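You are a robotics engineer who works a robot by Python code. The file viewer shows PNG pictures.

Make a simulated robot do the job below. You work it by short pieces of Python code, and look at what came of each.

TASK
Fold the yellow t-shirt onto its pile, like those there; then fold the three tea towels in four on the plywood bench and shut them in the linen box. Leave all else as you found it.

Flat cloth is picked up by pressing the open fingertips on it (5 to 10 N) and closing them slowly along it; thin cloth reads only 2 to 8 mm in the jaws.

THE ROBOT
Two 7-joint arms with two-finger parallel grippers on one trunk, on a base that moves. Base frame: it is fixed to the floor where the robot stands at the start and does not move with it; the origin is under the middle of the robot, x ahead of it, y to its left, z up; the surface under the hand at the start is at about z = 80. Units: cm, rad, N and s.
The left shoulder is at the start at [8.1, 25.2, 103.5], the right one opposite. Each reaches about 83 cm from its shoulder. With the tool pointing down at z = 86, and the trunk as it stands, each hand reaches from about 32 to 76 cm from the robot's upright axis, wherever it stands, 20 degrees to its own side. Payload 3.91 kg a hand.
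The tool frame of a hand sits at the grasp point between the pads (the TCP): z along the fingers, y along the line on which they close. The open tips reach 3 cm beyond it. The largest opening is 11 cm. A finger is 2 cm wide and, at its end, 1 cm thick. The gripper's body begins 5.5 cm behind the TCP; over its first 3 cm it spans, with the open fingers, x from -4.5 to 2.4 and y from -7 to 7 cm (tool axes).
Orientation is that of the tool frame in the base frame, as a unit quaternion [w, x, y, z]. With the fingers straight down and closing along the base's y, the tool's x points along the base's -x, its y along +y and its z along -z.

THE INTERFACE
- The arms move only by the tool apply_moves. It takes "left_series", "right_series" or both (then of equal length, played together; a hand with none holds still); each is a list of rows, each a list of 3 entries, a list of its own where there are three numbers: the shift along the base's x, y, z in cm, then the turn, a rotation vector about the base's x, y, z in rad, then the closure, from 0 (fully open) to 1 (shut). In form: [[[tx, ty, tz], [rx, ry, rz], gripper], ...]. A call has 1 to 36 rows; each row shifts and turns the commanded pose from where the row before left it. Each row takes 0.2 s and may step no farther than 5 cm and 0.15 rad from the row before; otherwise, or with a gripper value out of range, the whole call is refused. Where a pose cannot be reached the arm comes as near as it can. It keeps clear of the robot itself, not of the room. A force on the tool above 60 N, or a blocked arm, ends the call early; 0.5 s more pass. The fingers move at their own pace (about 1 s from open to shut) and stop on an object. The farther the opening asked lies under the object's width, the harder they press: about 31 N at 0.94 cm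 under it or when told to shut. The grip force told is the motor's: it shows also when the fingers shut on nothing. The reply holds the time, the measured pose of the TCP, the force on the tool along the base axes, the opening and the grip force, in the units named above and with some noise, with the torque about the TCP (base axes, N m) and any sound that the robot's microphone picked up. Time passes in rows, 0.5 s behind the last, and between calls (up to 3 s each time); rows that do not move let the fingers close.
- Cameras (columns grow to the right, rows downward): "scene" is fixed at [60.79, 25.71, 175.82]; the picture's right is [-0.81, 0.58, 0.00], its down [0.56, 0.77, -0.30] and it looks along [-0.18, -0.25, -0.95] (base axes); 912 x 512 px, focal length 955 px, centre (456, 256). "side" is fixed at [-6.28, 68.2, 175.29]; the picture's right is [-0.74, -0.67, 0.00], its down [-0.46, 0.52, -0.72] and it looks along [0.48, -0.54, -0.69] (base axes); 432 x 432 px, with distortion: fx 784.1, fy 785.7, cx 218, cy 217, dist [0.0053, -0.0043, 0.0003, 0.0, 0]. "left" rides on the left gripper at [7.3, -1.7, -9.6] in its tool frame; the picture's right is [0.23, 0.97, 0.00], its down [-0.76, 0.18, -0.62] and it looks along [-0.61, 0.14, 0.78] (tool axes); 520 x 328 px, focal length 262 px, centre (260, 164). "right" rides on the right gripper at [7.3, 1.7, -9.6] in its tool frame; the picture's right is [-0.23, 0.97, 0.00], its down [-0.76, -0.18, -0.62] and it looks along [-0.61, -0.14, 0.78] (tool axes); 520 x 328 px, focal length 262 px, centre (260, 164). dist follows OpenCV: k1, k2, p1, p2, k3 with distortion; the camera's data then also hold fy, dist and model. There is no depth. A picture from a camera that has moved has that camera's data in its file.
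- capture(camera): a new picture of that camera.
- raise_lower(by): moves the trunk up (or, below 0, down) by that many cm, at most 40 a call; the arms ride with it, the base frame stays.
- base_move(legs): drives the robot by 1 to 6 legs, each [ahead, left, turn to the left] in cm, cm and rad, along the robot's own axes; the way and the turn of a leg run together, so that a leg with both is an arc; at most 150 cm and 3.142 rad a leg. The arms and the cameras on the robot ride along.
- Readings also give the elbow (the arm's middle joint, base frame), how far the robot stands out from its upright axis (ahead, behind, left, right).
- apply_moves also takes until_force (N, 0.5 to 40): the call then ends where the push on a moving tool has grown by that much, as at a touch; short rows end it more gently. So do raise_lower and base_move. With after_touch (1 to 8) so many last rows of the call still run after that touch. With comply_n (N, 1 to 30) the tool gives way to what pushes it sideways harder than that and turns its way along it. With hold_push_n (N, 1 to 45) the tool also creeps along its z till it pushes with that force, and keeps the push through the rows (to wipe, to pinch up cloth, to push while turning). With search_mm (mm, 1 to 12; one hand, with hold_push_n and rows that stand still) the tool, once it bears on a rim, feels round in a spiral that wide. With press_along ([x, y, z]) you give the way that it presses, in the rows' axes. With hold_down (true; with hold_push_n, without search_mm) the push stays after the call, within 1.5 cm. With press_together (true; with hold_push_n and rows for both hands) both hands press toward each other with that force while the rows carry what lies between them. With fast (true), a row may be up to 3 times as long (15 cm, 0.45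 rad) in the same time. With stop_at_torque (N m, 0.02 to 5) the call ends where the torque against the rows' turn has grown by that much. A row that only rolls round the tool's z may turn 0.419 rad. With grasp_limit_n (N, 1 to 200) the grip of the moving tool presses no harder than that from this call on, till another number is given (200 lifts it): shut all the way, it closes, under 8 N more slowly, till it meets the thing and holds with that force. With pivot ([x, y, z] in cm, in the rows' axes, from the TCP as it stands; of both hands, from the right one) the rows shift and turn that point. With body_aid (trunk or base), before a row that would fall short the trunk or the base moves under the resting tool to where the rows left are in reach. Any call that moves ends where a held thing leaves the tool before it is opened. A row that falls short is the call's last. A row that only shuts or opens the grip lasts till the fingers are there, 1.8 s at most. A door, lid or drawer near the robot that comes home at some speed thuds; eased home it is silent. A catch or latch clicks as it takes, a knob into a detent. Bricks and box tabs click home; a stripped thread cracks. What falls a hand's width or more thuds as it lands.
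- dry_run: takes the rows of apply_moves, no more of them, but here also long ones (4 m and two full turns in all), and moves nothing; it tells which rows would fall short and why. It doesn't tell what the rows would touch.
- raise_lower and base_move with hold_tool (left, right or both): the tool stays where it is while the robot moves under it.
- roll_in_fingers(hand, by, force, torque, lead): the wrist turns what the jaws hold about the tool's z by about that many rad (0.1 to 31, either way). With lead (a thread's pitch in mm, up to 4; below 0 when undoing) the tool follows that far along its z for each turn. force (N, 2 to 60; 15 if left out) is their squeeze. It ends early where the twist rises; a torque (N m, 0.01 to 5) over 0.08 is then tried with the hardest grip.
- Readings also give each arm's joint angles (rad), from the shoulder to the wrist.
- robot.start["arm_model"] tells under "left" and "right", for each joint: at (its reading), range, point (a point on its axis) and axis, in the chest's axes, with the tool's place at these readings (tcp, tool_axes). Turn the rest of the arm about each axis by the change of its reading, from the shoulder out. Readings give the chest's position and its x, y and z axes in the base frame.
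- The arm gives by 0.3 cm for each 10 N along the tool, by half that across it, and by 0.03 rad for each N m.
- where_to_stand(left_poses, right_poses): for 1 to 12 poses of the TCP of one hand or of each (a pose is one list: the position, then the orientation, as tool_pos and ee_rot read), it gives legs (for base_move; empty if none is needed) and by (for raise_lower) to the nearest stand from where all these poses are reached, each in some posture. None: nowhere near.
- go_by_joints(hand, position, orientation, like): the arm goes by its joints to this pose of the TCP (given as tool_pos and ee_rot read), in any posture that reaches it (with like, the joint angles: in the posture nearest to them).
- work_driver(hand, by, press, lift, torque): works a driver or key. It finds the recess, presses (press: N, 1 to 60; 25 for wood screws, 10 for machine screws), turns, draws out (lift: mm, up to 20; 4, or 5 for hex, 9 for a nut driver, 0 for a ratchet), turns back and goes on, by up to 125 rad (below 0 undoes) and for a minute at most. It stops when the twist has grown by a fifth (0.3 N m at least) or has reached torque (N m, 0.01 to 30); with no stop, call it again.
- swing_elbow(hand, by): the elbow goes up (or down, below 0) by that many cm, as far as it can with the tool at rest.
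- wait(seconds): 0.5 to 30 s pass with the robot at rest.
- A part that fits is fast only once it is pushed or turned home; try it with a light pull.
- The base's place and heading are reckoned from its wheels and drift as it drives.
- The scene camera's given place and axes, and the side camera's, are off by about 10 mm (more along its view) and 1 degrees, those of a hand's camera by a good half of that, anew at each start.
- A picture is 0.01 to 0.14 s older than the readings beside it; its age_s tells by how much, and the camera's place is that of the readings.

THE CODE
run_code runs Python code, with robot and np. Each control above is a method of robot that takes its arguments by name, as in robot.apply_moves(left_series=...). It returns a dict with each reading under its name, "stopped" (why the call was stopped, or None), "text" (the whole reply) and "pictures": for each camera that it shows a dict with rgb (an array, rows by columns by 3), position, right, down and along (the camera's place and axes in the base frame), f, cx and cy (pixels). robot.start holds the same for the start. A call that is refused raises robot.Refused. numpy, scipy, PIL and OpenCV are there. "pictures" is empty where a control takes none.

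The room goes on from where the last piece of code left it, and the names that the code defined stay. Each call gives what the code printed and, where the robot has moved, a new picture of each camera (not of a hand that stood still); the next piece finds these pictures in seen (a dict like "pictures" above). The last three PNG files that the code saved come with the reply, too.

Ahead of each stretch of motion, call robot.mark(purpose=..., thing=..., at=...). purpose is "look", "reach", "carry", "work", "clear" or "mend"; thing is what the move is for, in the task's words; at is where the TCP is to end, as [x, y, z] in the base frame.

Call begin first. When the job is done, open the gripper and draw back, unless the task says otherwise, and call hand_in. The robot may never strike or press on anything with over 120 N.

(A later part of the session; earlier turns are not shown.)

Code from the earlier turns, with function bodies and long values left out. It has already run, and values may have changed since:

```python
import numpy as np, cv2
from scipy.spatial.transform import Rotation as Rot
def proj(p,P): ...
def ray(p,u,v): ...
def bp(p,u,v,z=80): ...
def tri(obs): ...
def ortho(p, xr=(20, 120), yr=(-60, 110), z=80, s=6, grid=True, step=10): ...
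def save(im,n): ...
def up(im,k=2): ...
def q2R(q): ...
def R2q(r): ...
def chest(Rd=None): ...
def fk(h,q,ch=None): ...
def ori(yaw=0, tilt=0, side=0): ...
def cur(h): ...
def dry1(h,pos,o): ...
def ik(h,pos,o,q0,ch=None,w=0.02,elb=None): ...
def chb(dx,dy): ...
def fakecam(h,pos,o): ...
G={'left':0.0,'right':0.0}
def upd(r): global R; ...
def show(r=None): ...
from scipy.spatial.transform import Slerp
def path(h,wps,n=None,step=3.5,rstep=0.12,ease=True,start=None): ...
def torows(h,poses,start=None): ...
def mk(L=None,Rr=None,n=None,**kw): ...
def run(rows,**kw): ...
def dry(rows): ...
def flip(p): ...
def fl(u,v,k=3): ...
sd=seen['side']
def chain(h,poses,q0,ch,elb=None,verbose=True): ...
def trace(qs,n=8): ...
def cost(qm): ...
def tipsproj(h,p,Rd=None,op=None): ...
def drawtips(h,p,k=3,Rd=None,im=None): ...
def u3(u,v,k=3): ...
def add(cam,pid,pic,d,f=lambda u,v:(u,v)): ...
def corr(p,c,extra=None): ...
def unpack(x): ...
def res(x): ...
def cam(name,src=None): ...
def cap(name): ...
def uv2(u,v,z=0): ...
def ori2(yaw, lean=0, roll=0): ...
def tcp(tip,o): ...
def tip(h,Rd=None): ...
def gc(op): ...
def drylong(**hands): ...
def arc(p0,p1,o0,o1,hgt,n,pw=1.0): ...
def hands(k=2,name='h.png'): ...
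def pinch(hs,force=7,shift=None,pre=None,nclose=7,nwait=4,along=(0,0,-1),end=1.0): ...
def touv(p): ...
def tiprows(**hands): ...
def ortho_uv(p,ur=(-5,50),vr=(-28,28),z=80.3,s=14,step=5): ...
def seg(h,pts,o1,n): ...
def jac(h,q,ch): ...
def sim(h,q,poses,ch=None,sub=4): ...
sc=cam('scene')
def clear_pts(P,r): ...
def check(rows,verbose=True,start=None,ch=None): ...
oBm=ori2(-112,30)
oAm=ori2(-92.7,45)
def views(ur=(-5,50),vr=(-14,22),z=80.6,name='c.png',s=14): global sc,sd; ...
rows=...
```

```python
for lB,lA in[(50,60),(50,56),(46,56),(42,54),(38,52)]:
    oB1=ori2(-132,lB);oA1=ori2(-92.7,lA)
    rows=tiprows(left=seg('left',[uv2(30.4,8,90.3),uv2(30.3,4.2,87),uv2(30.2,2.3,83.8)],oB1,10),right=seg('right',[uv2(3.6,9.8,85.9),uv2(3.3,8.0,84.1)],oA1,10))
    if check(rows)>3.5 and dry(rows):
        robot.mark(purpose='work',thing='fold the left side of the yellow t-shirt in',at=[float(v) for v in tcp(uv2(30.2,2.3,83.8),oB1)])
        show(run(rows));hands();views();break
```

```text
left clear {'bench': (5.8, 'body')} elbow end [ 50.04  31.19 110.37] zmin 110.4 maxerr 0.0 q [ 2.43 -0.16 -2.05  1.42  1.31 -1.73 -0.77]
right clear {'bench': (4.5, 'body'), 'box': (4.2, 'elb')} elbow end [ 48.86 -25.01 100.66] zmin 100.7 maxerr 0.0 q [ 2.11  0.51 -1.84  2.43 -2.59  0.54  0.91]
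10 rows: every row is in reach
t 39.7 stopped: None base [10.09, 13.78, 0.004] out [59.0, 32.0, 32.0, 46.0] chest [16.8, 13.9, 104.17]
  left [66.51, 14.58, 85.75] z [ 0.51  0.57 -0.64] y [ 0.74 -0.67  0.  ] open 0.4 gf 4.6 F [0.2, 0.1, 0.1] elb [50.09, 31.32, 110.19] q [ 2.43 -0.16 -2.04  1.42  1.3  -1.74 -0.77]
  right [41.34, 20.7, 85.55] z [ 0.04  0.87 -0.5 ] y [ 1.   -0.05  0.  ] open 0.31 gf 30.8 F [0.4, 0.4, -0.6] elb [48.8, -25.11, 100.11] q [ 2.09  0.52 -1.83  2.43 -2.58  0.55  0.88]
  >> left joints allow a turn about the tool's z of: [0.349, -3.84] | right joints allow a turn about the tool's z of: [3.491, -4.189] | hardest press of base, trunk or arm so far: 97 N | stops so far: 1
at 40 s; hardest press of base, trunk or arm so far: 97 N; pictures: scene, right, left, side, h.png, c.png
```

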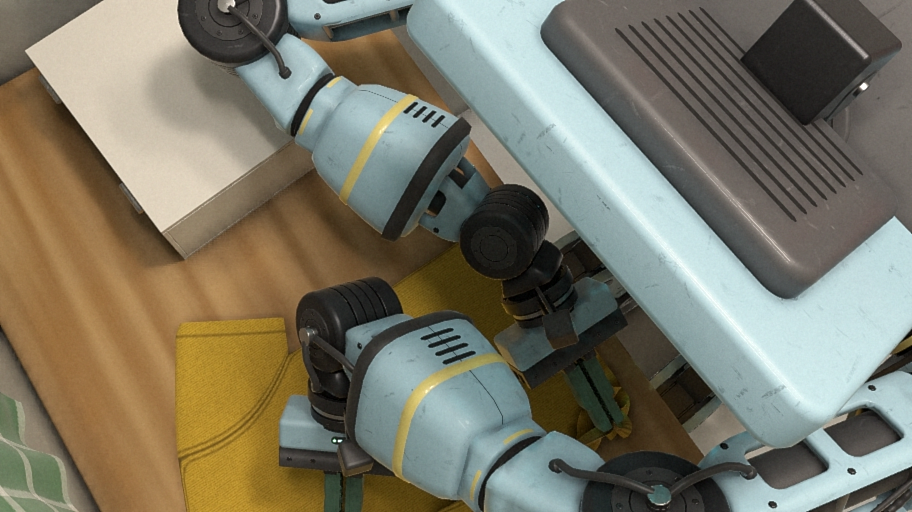

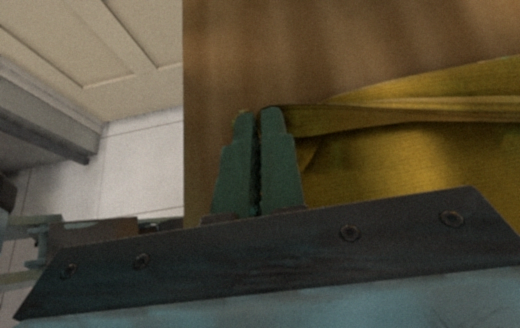

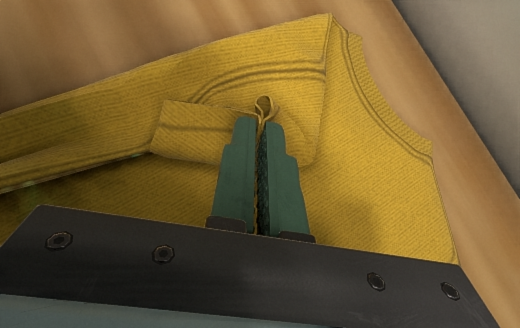

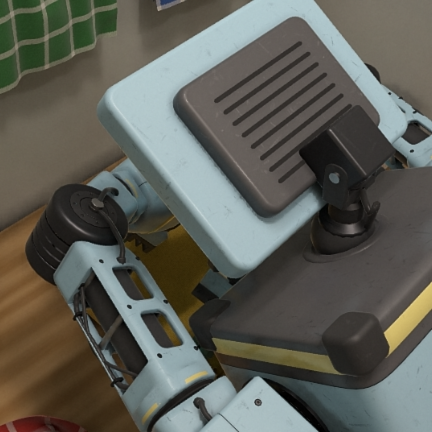

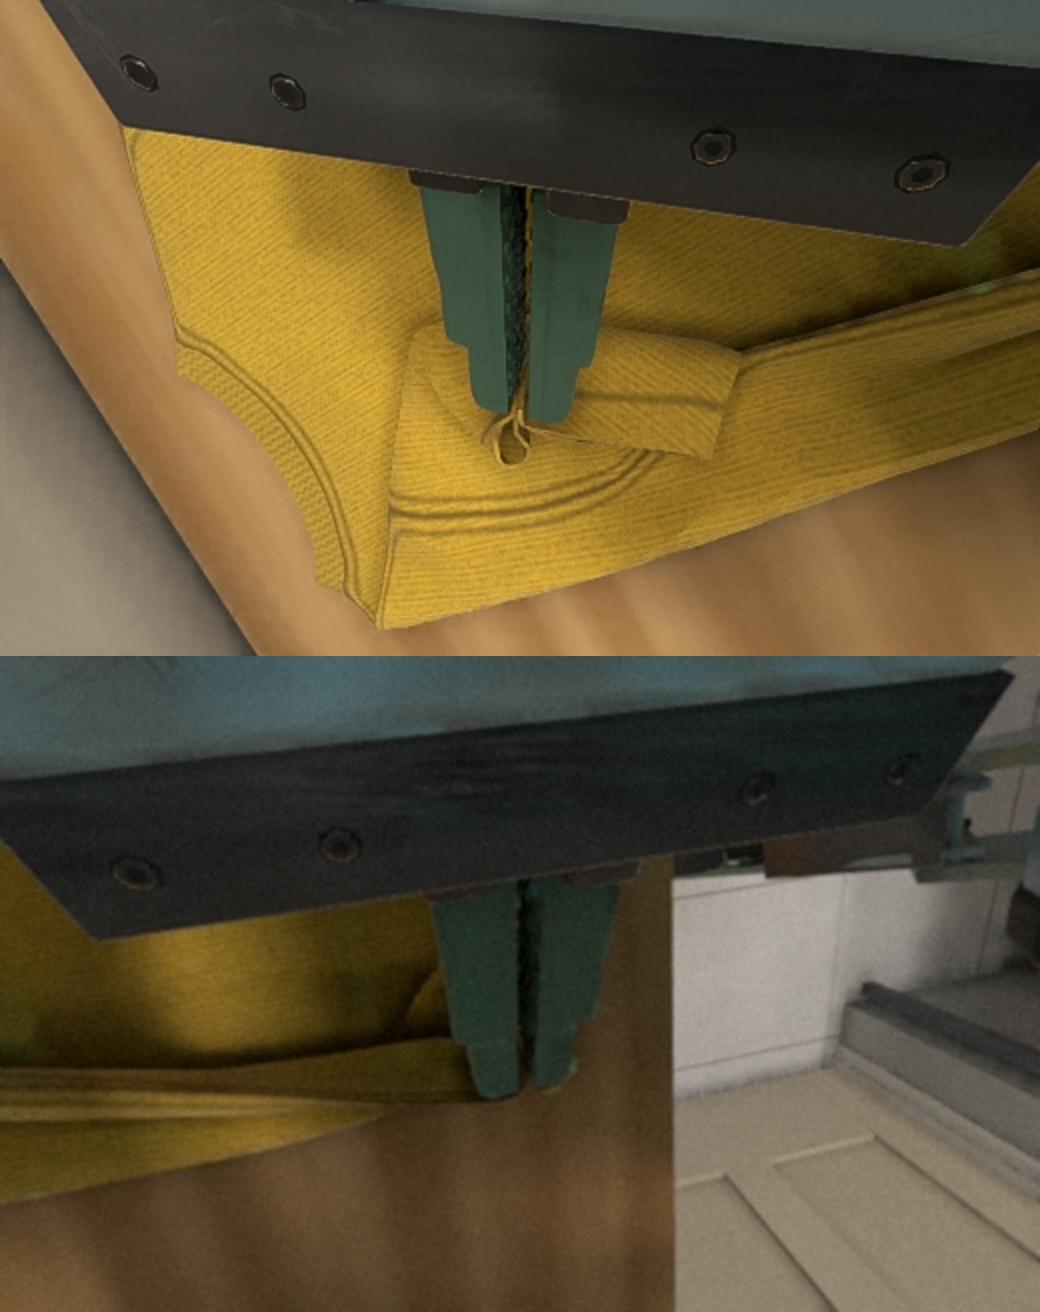

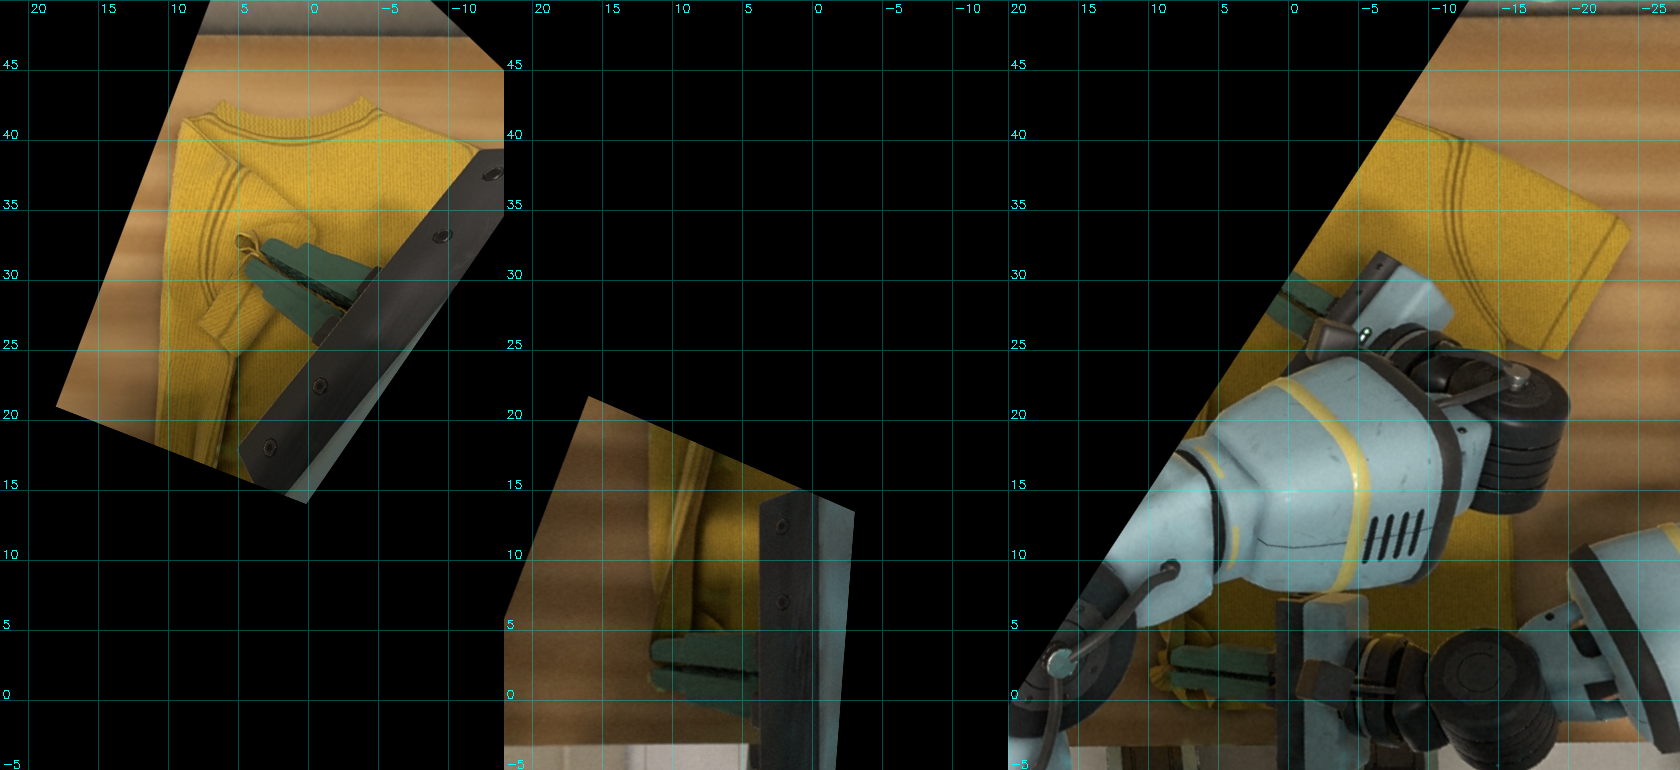

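```python
tl,tr=tip('left'),tip('right');ol,orr=cur('left')[1],cur('right')[1]
Ls=[(tl,ol,gc(2)),(tl+[0,-0.3,0],ol,gc(4))];Rs=[(tr,orr,gc(2)),(tr+[0,-0.3,0],orr,gc(4))]
def slp(o0,o1,s): return Slerp([0,1],Rot.concatenate([o0,o1]))(s)
for i in range(1,9):
    s=i/8
    Ls.append((tl+np.array([-3*s,-0.3+2*s,8*s]),slp(ol,ori2(-110,20),s*0.95),gc(4)));Rs.append((tr+np.array([1*s,-0.3-4*s,8*s]),slp(orr,ori2(-92.7,15),s),gc(4)))
rows=tiprows(left=Ls,right=Rs)
if check(rows)>3 and dry(rows):
    robot.mark(purpose='clear',thing='the yellow t-shirt',at=[float(v) for v in tcp(*Ls[-1][:2])])
    show(run(rows));hands();views()
```

```text
left clear {'bench': (5.8, 'body')} elbow end [ 50.26  39.01 113.19] zmin 110.1 maxerr 0.0 q [ 2.49  0.08 -1.73  1.39  1.67 -1.8  -0.69]
right clear {'bench': (4.3, 'body'), 'box': (3.6, 'elb')} elbow end [ 44.31 -15.64 123.83] zmin 100.1 maxerr 0.0 q [ 2.87  0.22 -1.82  2.15 -1.07  0.91  0.24]
10 rows: every row is in reach
t 42.5 stopped: None base [10.09, 13.79, 0.004] out [60.0, 32.0, 32.0, 37.0] chest [16.78, 13.9, 104.24]
  left [64.65, 16.93, 94.56] z [ 0.13  0.34 -0.93] y [ 0.93 -0.36  0.  ] open 4.0 gf 0.0 F [0.1, 0.1, 0.1] elb [50.19, 38.88, 113.51] q [ 2.49  0.08 -1.74  1.39  1.68 -1.79 -0.69]
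  right [42.45, 18.16, 94.98] z [ 0.01  0.26 -0.97] y [ 1.   -0.04 -0.  ] open 4.0 gf 0.0 F [0.1, 0.2, -0.2] elb [47.82, -16.6, 118.29] q [ 2.65  0.25 -1.64  2.15 -1.23  1.12  0.34]
  >> left joints allow a turn about the tool's z of: [2.269, -3.665] | right joints allow a turn about the tool's z of: [2.793, -3.316] | hardest press of base, trunk or arm so far: 97 N | stops so far: 1
at 42 s; hardest press of base, trunk or arm so far: 97 N; pictures: scene, right, left, side, h.png, c.png
```

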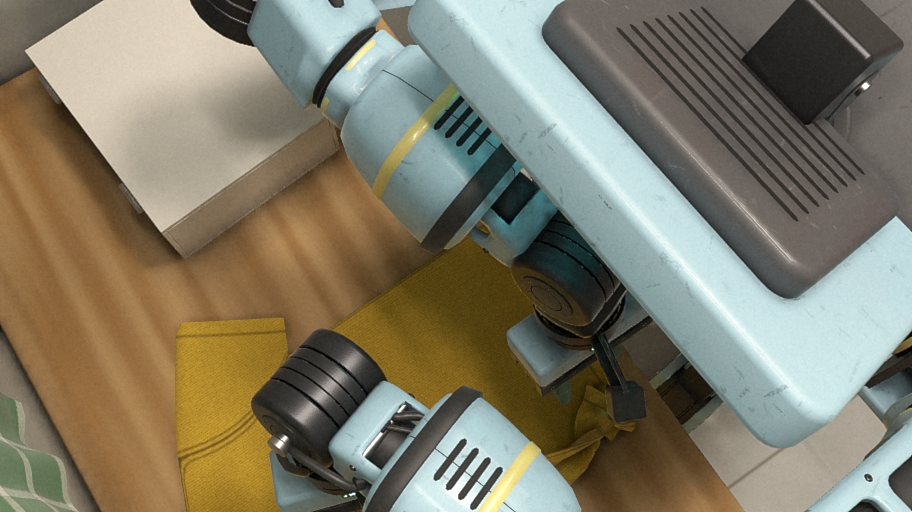

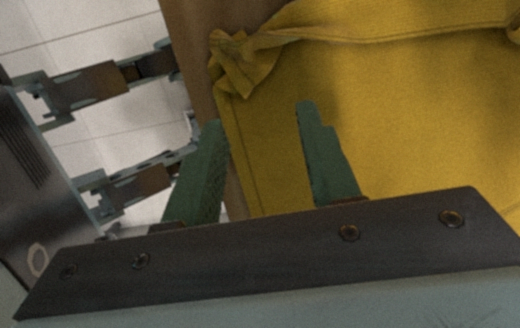

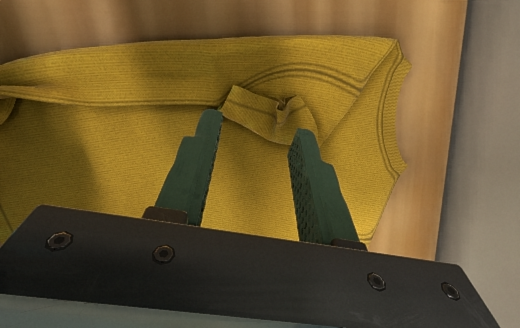

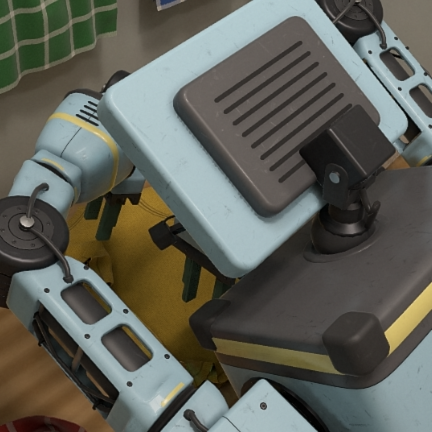

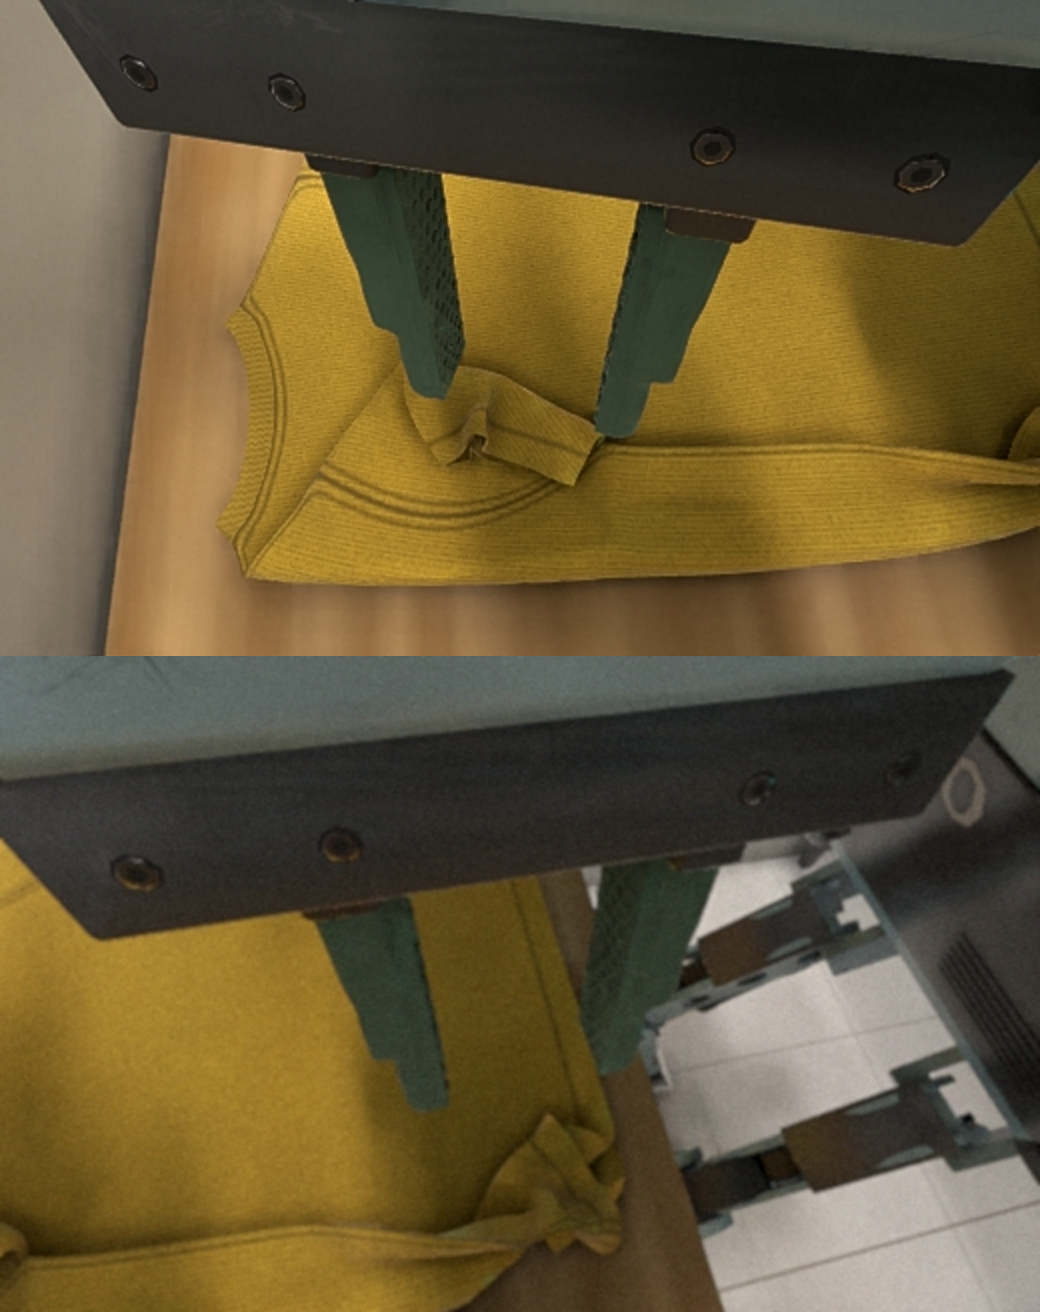

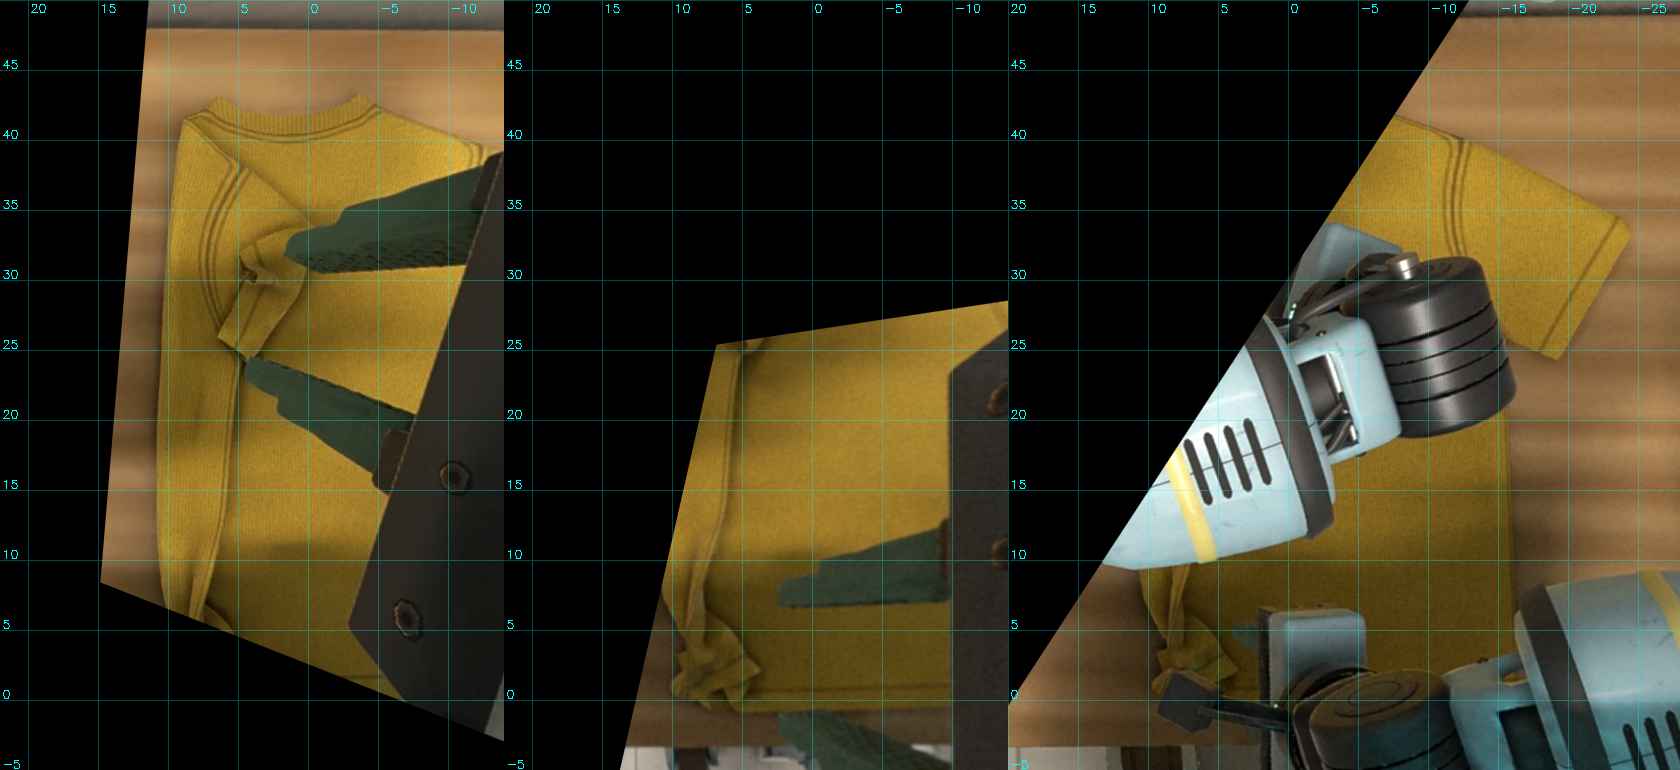

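```python
def avgcap(name,n=6):
    ps=[cap(name) for _ in range(n)];p=dict(ps[0]);p['rgb']=np.mean([q['rgb'].astype(float) for q in ps],0).astype(np.uint8);return p
def enh(im,g=1.0):
    f=im.astype(float);lo,hi=np.percentile(f,0.5),np.percentile(f,99.7);return (np.clip((f-lo)/(hi-lo),0,1)**g*255).astype(np.uint8)
cR=avgcap('right');sc=avgcap('scene');sd=avgcap('side')
a=enh(ortho_uv(cR,(-4,14),(-2,16),81,40));b=enh(ortho_uv(sc,(-4,14),(-2,16),81,40))
save(np.hstack([a,b]),'a.png')
save(up(enh(sd['rgb'][310:420,140:260]),8),'b.png')
```

```text
at 42 s; hardest press of base, trunk or arm so far: 97 N; pictures: a.png, b.png
```

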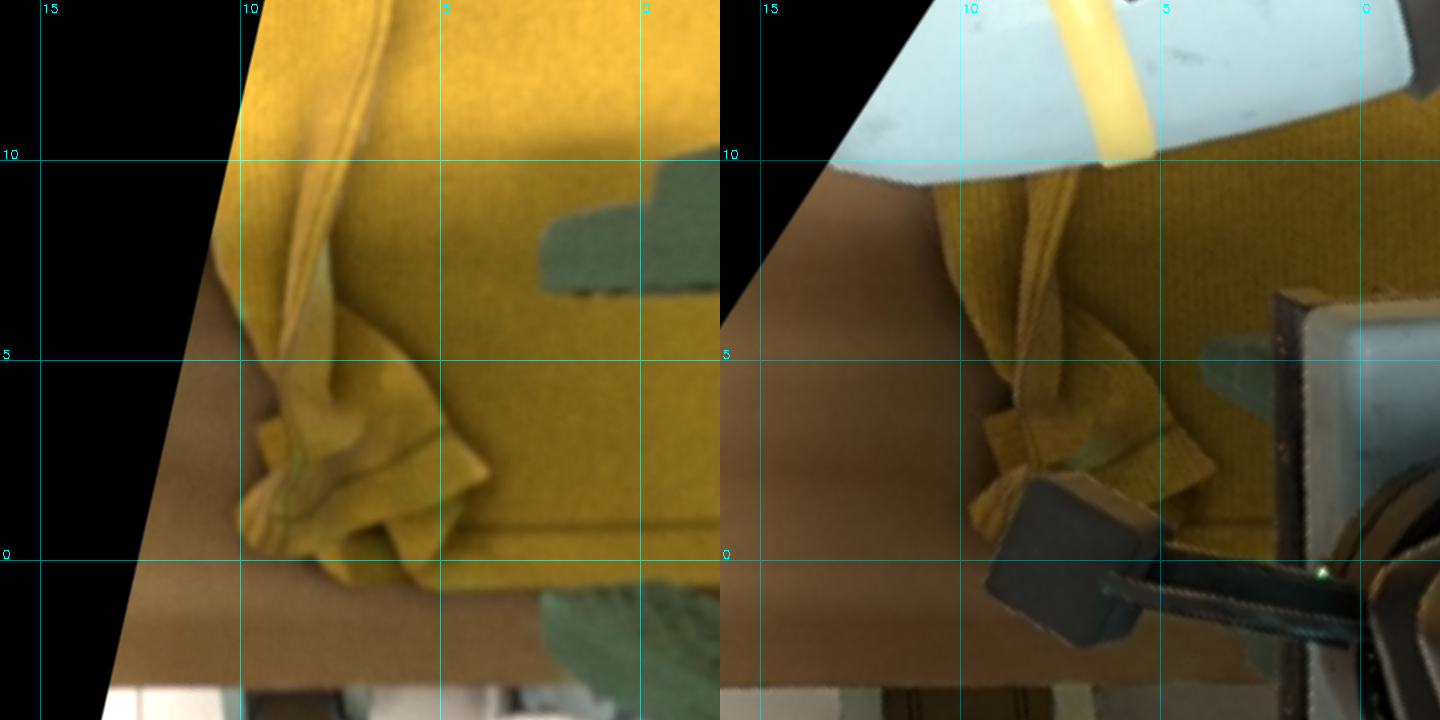

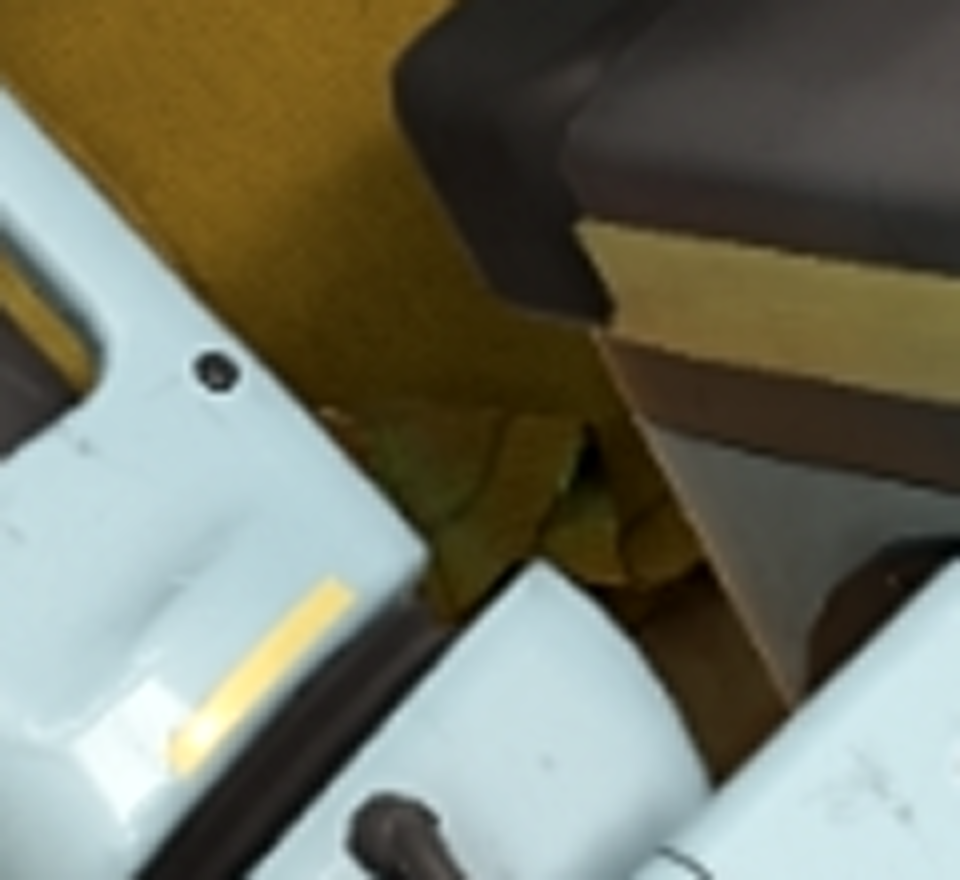

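```python
oM=ori2(15,0);pM=uv2(0.7,9.9,83.2)
rows=mk(Rr=[(tcp(pM,oM),oM,gc(2.6))],rstep=0.135)
if check(rows)>2 and dry(rows):
    robot.mark(purpose='mend',thing='bunched hem corner of the yellow t-shirt',at=[float(v) for v in tcp(pM,oM)])
    show(run(rows))
    cR0=cR;cR=avgcap('right');save(up(enh(flip(cR)),3),'a.png');save(enh(ortho_uv(cR,(-4,14),(-2,16),81,40)),'b.png')
```

```text
right clear {} elbow end [ 49.92  -3.04 110.84] zmin 110.8 maxerr 0.0 q [ 2.41 -0.16 -1.66  1.91 -1.38  1.37 -1.36]
17 rows: every row is in reach
t 46.2 stopped: None base [10.09, 13.79, 0.004] out [60.0, 32.0, 32.0, 32.0] chest [16.78, 13.92, 104.18]
  left [64.65, 16.95, 94.54] z [ 0.13  0.34 -0.93] y [ 0.93 -0.36 -0.  ] open 4.0 gf 0.0 F [-0.3, -0.3, -0.3] elb [50.2, 38.88, 113.4] q [ 2.5   0.08 -1.74  1.39  1.68 -1.79 -0.69]
  right [38.91, 25.3, 86.21] z [ 0.  0. -1.] y [-0.25  0.97  0.  ] open 2.51 gf 0.1 F [0.1, 0.5, -0.5] elb [49.98, -3.11, 110.7] q [ 2.41 -0.16 -1.66  1.91 -1.38  1.37 -1.36]
  >> right joints allow a turn about the tool's z of: [0.873, -1.571] | hardest press of base, trunk or arm so far: 97 N | stops so far: 1
at 46 s; hardest press of base, trunk or arm so far: 97 N; pictures: scene, right, side, a.png, b.png
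```

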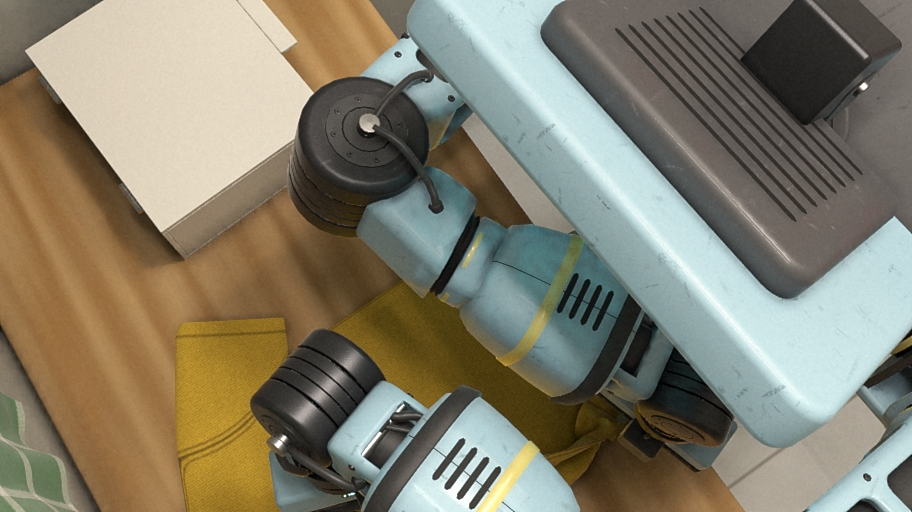

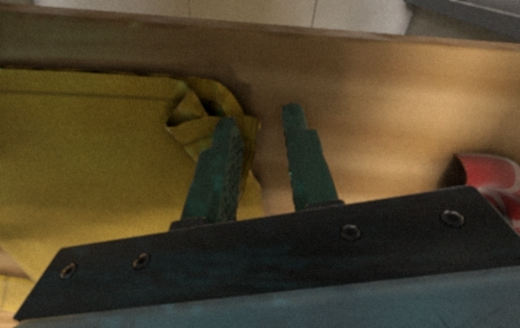

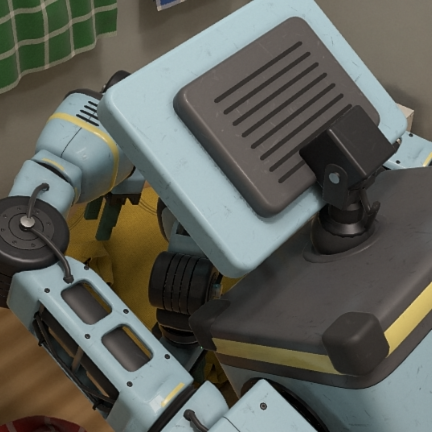

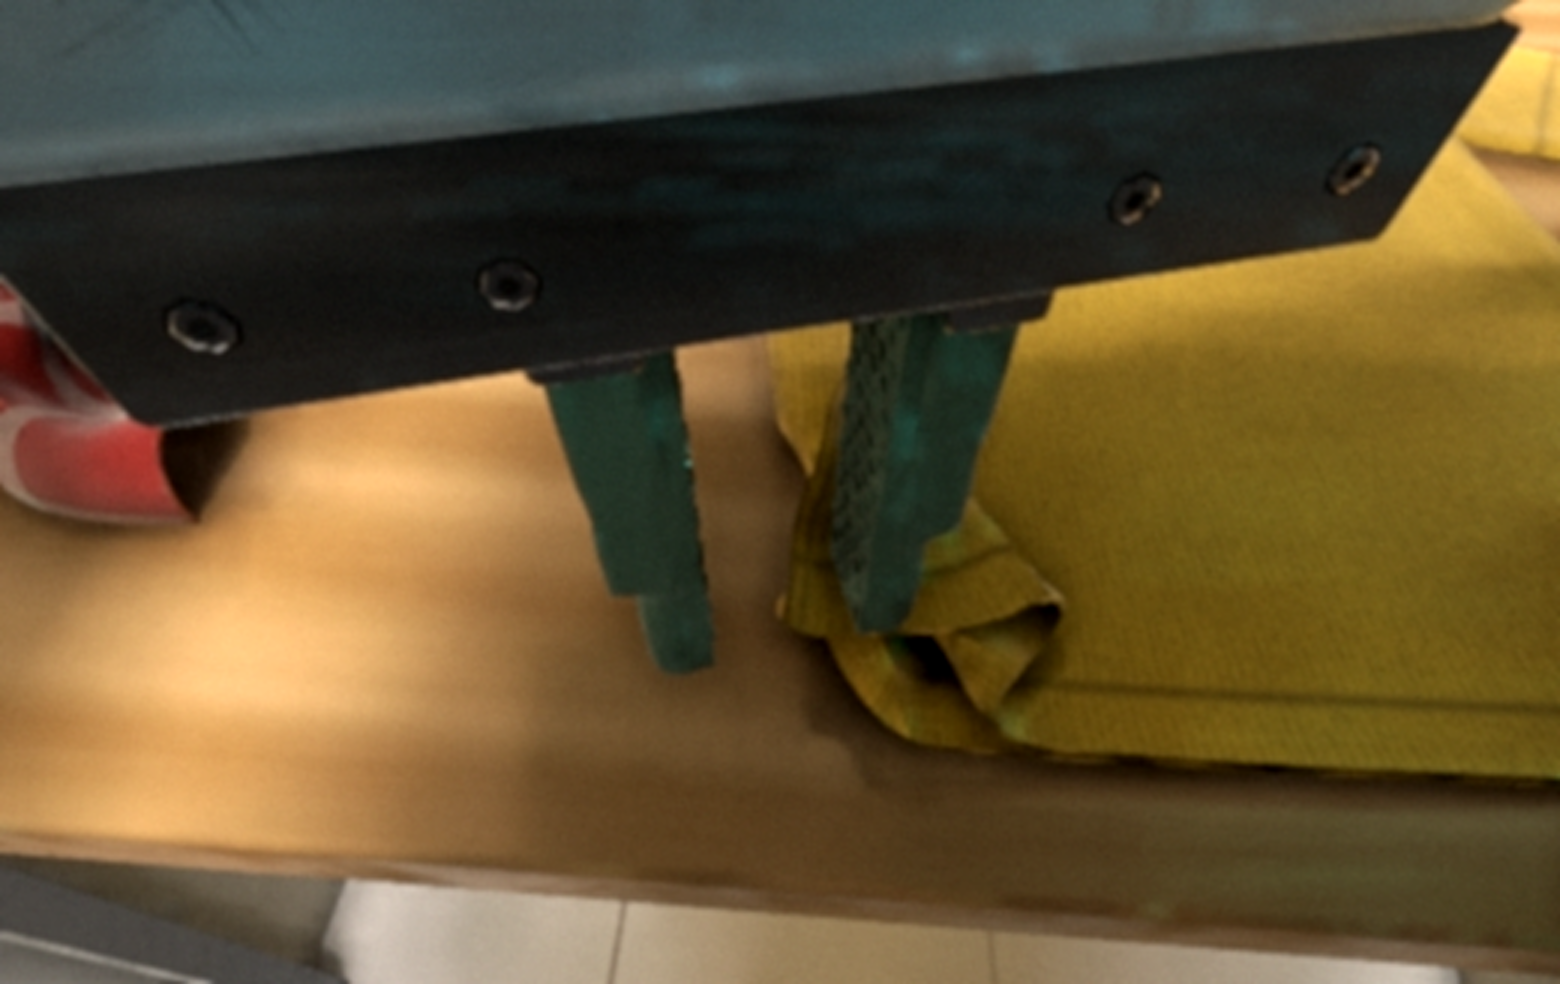

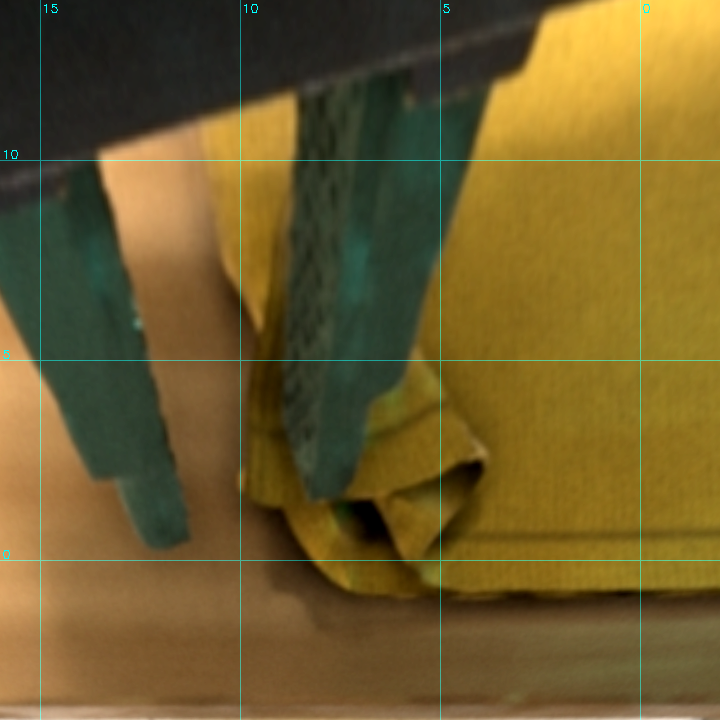

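```python
g0=G['right']
Rs=[(uv2(0.9,9.9,82.1),oM,g0),(uv2(0.9,9.9,81.1),oM,g0),(uv2(0.9,9.9,81.0),oM,g0)]+[(uv2(0.9,9.9-0.12*i,81.0),oM,g0+(1-g0)*i/4) for i in range(1,5)]+[(uv2(0.9,9.4,81.0),oM,1)]*2
oM2=ori2(0,0)
Rs+=[(uv2(0.9-1.3*s,9.4+2.0*s,81+5.8*s),slp(oM,oM2,s),1) for s in(0.15,0.4,0.65,0.87,1)]
rows=tiprows(right=Rs)
if check(rows)>2 and dry(rows):
    show(run(rows))
    cR=avgcap('right');save(up(enh(flip(cR)),3),'a.png');cL=cap('left');save(up(flip(cL),2),'b.png')
```

```text
right clear {} elbow end [ 48.93  -1.73 112.97] zmin 109.6 maxerr 0.0 q [ 2.48 -0.2  -1.59  1.86 -1.29  1.41 -1.11]
14 rows: right hand would fall short: row 14 (row 14: the arm would meet the robot's body; short by 0.7 cm and 0.035 rad; the last pose is in reach with the trunk moved by 5.0 cm; with body_aid the robot looks for a place from which the rows are in reach)
at 46 s; hardest press of base, trunk or arm so far: 97 N; pictures: scene, side
```

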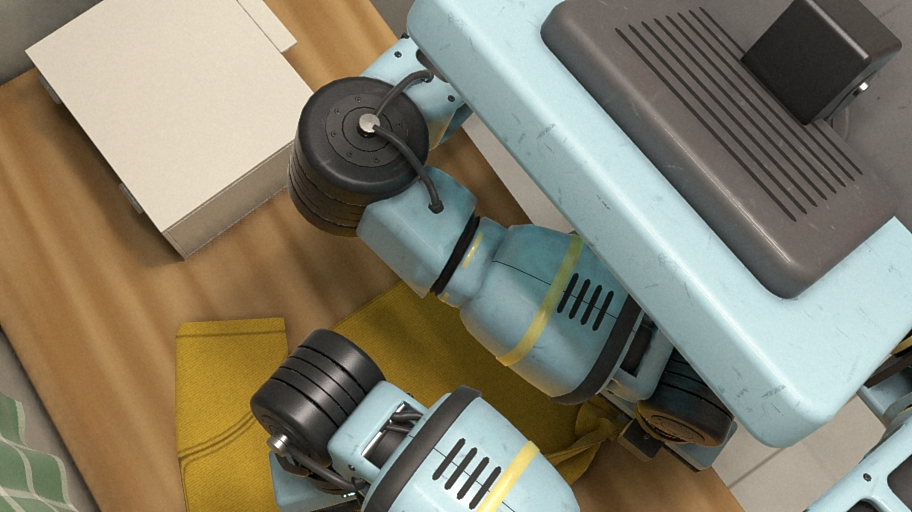

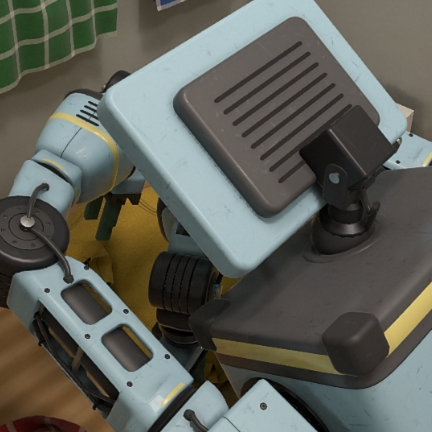

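```python
oM2=ori2(0,8,-10)
Rs=Rs[:9]+[(uv2(0.9-1.3*s,9.4+2.0*s,81+5.8*s),slp(oM,oM2,s),1) for s in(0.15,0.4,0.65,0.87,1)]
rows=tiprows(right=Rs)
if check(rows)>2 and dry(rows):
    show(run(rows))
    cR=avgcap('right');save(up(enh(flip(cR)),3),'a.png');cL=cap('left');save(up(flip(cL),2),'b.png')
```

```text
right clear {} elbow end [ 50.74  -6.23 110.16] zmin 109.6 maxerr 0.0 q [ 2.38 -0.06 -1.56  1.94 -1.31  1.27 -1.15]
14 rows: every row is in reach
t 49.4 stopped: None base [10.09, 13.79, 0.004] out [60.0, 32.0, 32.0, 31.0] chest [16.83, 13.91, 104.07]
  left [64.67, 16.94, 94.57] z [ 0.13  0.34 -0.93] y [ 0.93 -0.36 -0.  ] open 4.0 gf 0.0 F [-0.2, -0.3, -0.1] elb [50.2, 38.88, 113.4] q [ 2.5   0.08 -1.74  1.39  1.68 -1.79 -0.69]
  right [38.33, 26.3, 89.75] z [-0.14  0.17 -0.97] y [0.02 0.99 0.17] open 0.19 gf 30.8 F [0.2, -0.1, -0.2] elb [50.7, -6.2, 110.2] q [ 2.39 -0.06 -1.57  1.93 -1.3   1.27 -1.16]
  >> right joints allow a turn about the tool's z of: [3.316, -1.92] | hardest press of base, trunk or arm so far: 97 N | stops so far: 1
at 49 s; hardest press of base, trunk or arm so far: 97 N; pictures: scene, right, side, a.png, b.png
```

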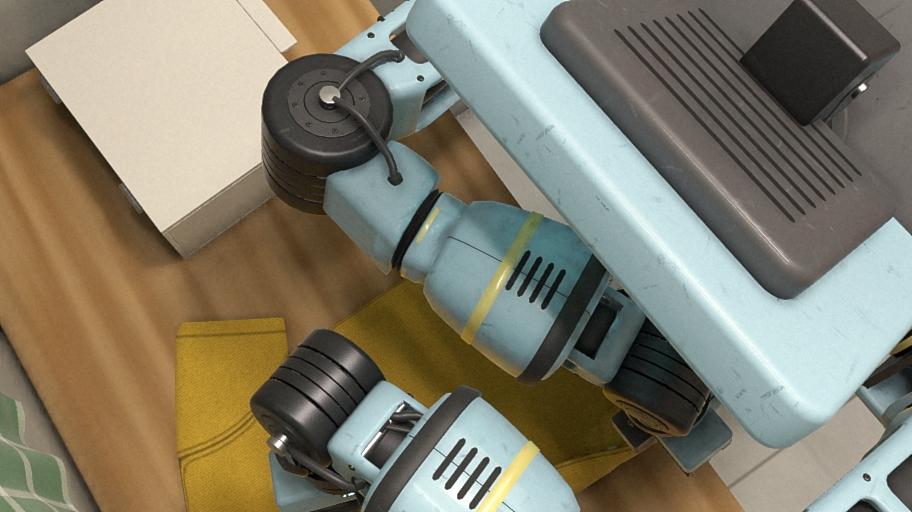

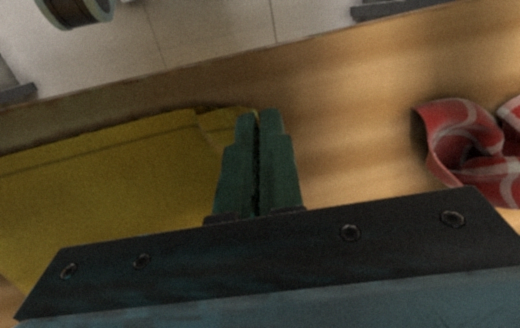

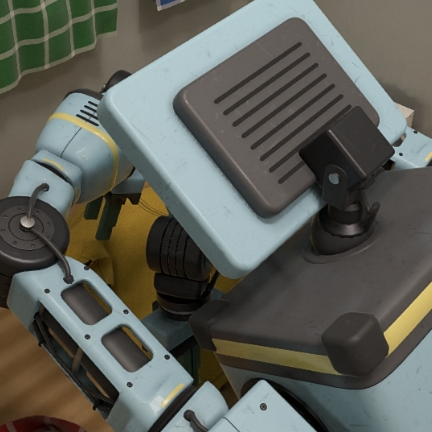

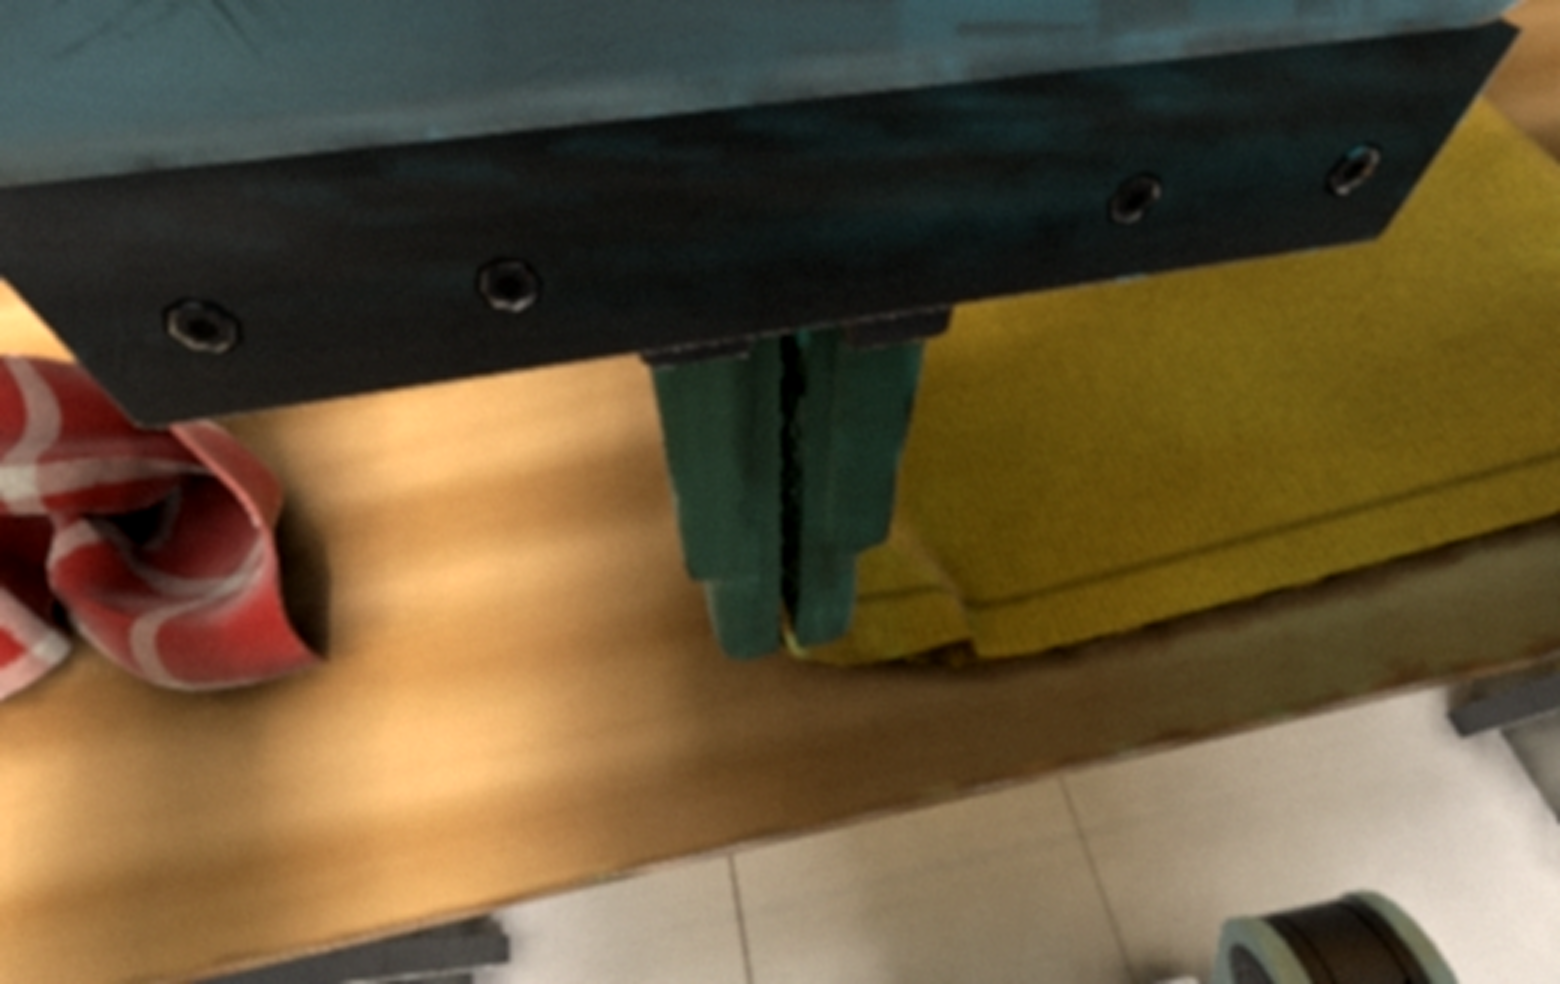

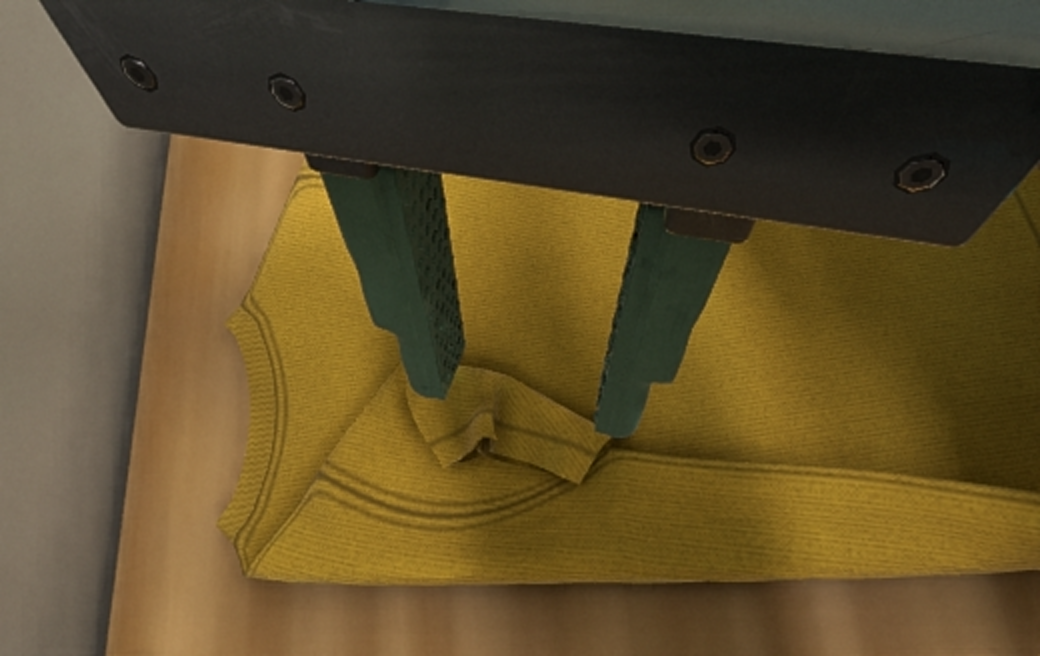

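```python
oM3=ori2(-3,5,-30)
Rs=[(a,b,1) for a,b in seg('right',[uv2(-0.5,8.5,86.2),uv2(-0.5,5.6,84),uv2(-0.5,4.2,81.5)],oM3,8)]
Rs+=[(uv2(-0.5,4.2,81.5),oM3,gc(1.2)),(uv2(-0.5,3.9,81.5),oM3,gc(2.0)),(uv2(-0.5,2.7,81.6),oM3,gc(2.4)),(uv2(-0.3,1.2,82.2),oM3,gc(2.4))]
oM4=ori2(-3,0,-5)
Rs+=[(uv2(-0.3+3*s,1.2-1*s,82.2+7*s),slp(oM3,oM4,s),gc(2.4)) for s in(0.25,0.5,0.75,1)]
rows=tiprows(right=Rs)
if check(rows)>2 and dry(rows):
    show(run(rows))
    cR=avgcap('right');cL=cap('left');save(np.vstack([up(enh(flip(cR)),2),up(flip(cL),2)]),'a.png');views()
```

```text
right clear {'bench': (5.0, 'body')} elbow end [ 49.15 -15.71 115.57] zmin 104.7 maxerr 0.0 q [ 2.56  0.22 -1.6   2.21 -1.26  1.31 -1.13]
16 rows: every row is in reach
t 53.2 stopped: None base [10.09, 13.79, 0.004] out [60.0, 32.0, 32.0, 36.0] chest [16.71, 13.89, 104.67]
  left [64.65, 16.92, 94.57] z [ 0.13  0.34 -0.93] y [ 0.93 -0.36 -0.  ] open 4.0 gf 0.1 F [-0.3, -0.1, -0.3] elb [50.2, 38.89, 113.71] q [ 2.48  0.08 -1.75  1.39  1.68 -1.78 -0.69]
  right [40.41, 15.14, 92.15] z [ 0.    0.09 -1.  ] y [0.05 0.99 0.09] open 2.36 gf 0.1 F [-0.2, 0.2, -0.3] elb [49.31, -15.8, 115.5] q [ 2.53  0.23 -1.61  2.22 -1.28  1.31 -1.12]
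  >> right joints allow a turn about the tool's z of: [4.189, -1.92] | hardest press of base, trunk or arm so far: 97 N | stops so far: 1
at 53 s; hardest press of base, trunk or arm so far: 97 N; pictures: scene, right, side, a.png, c.png
```

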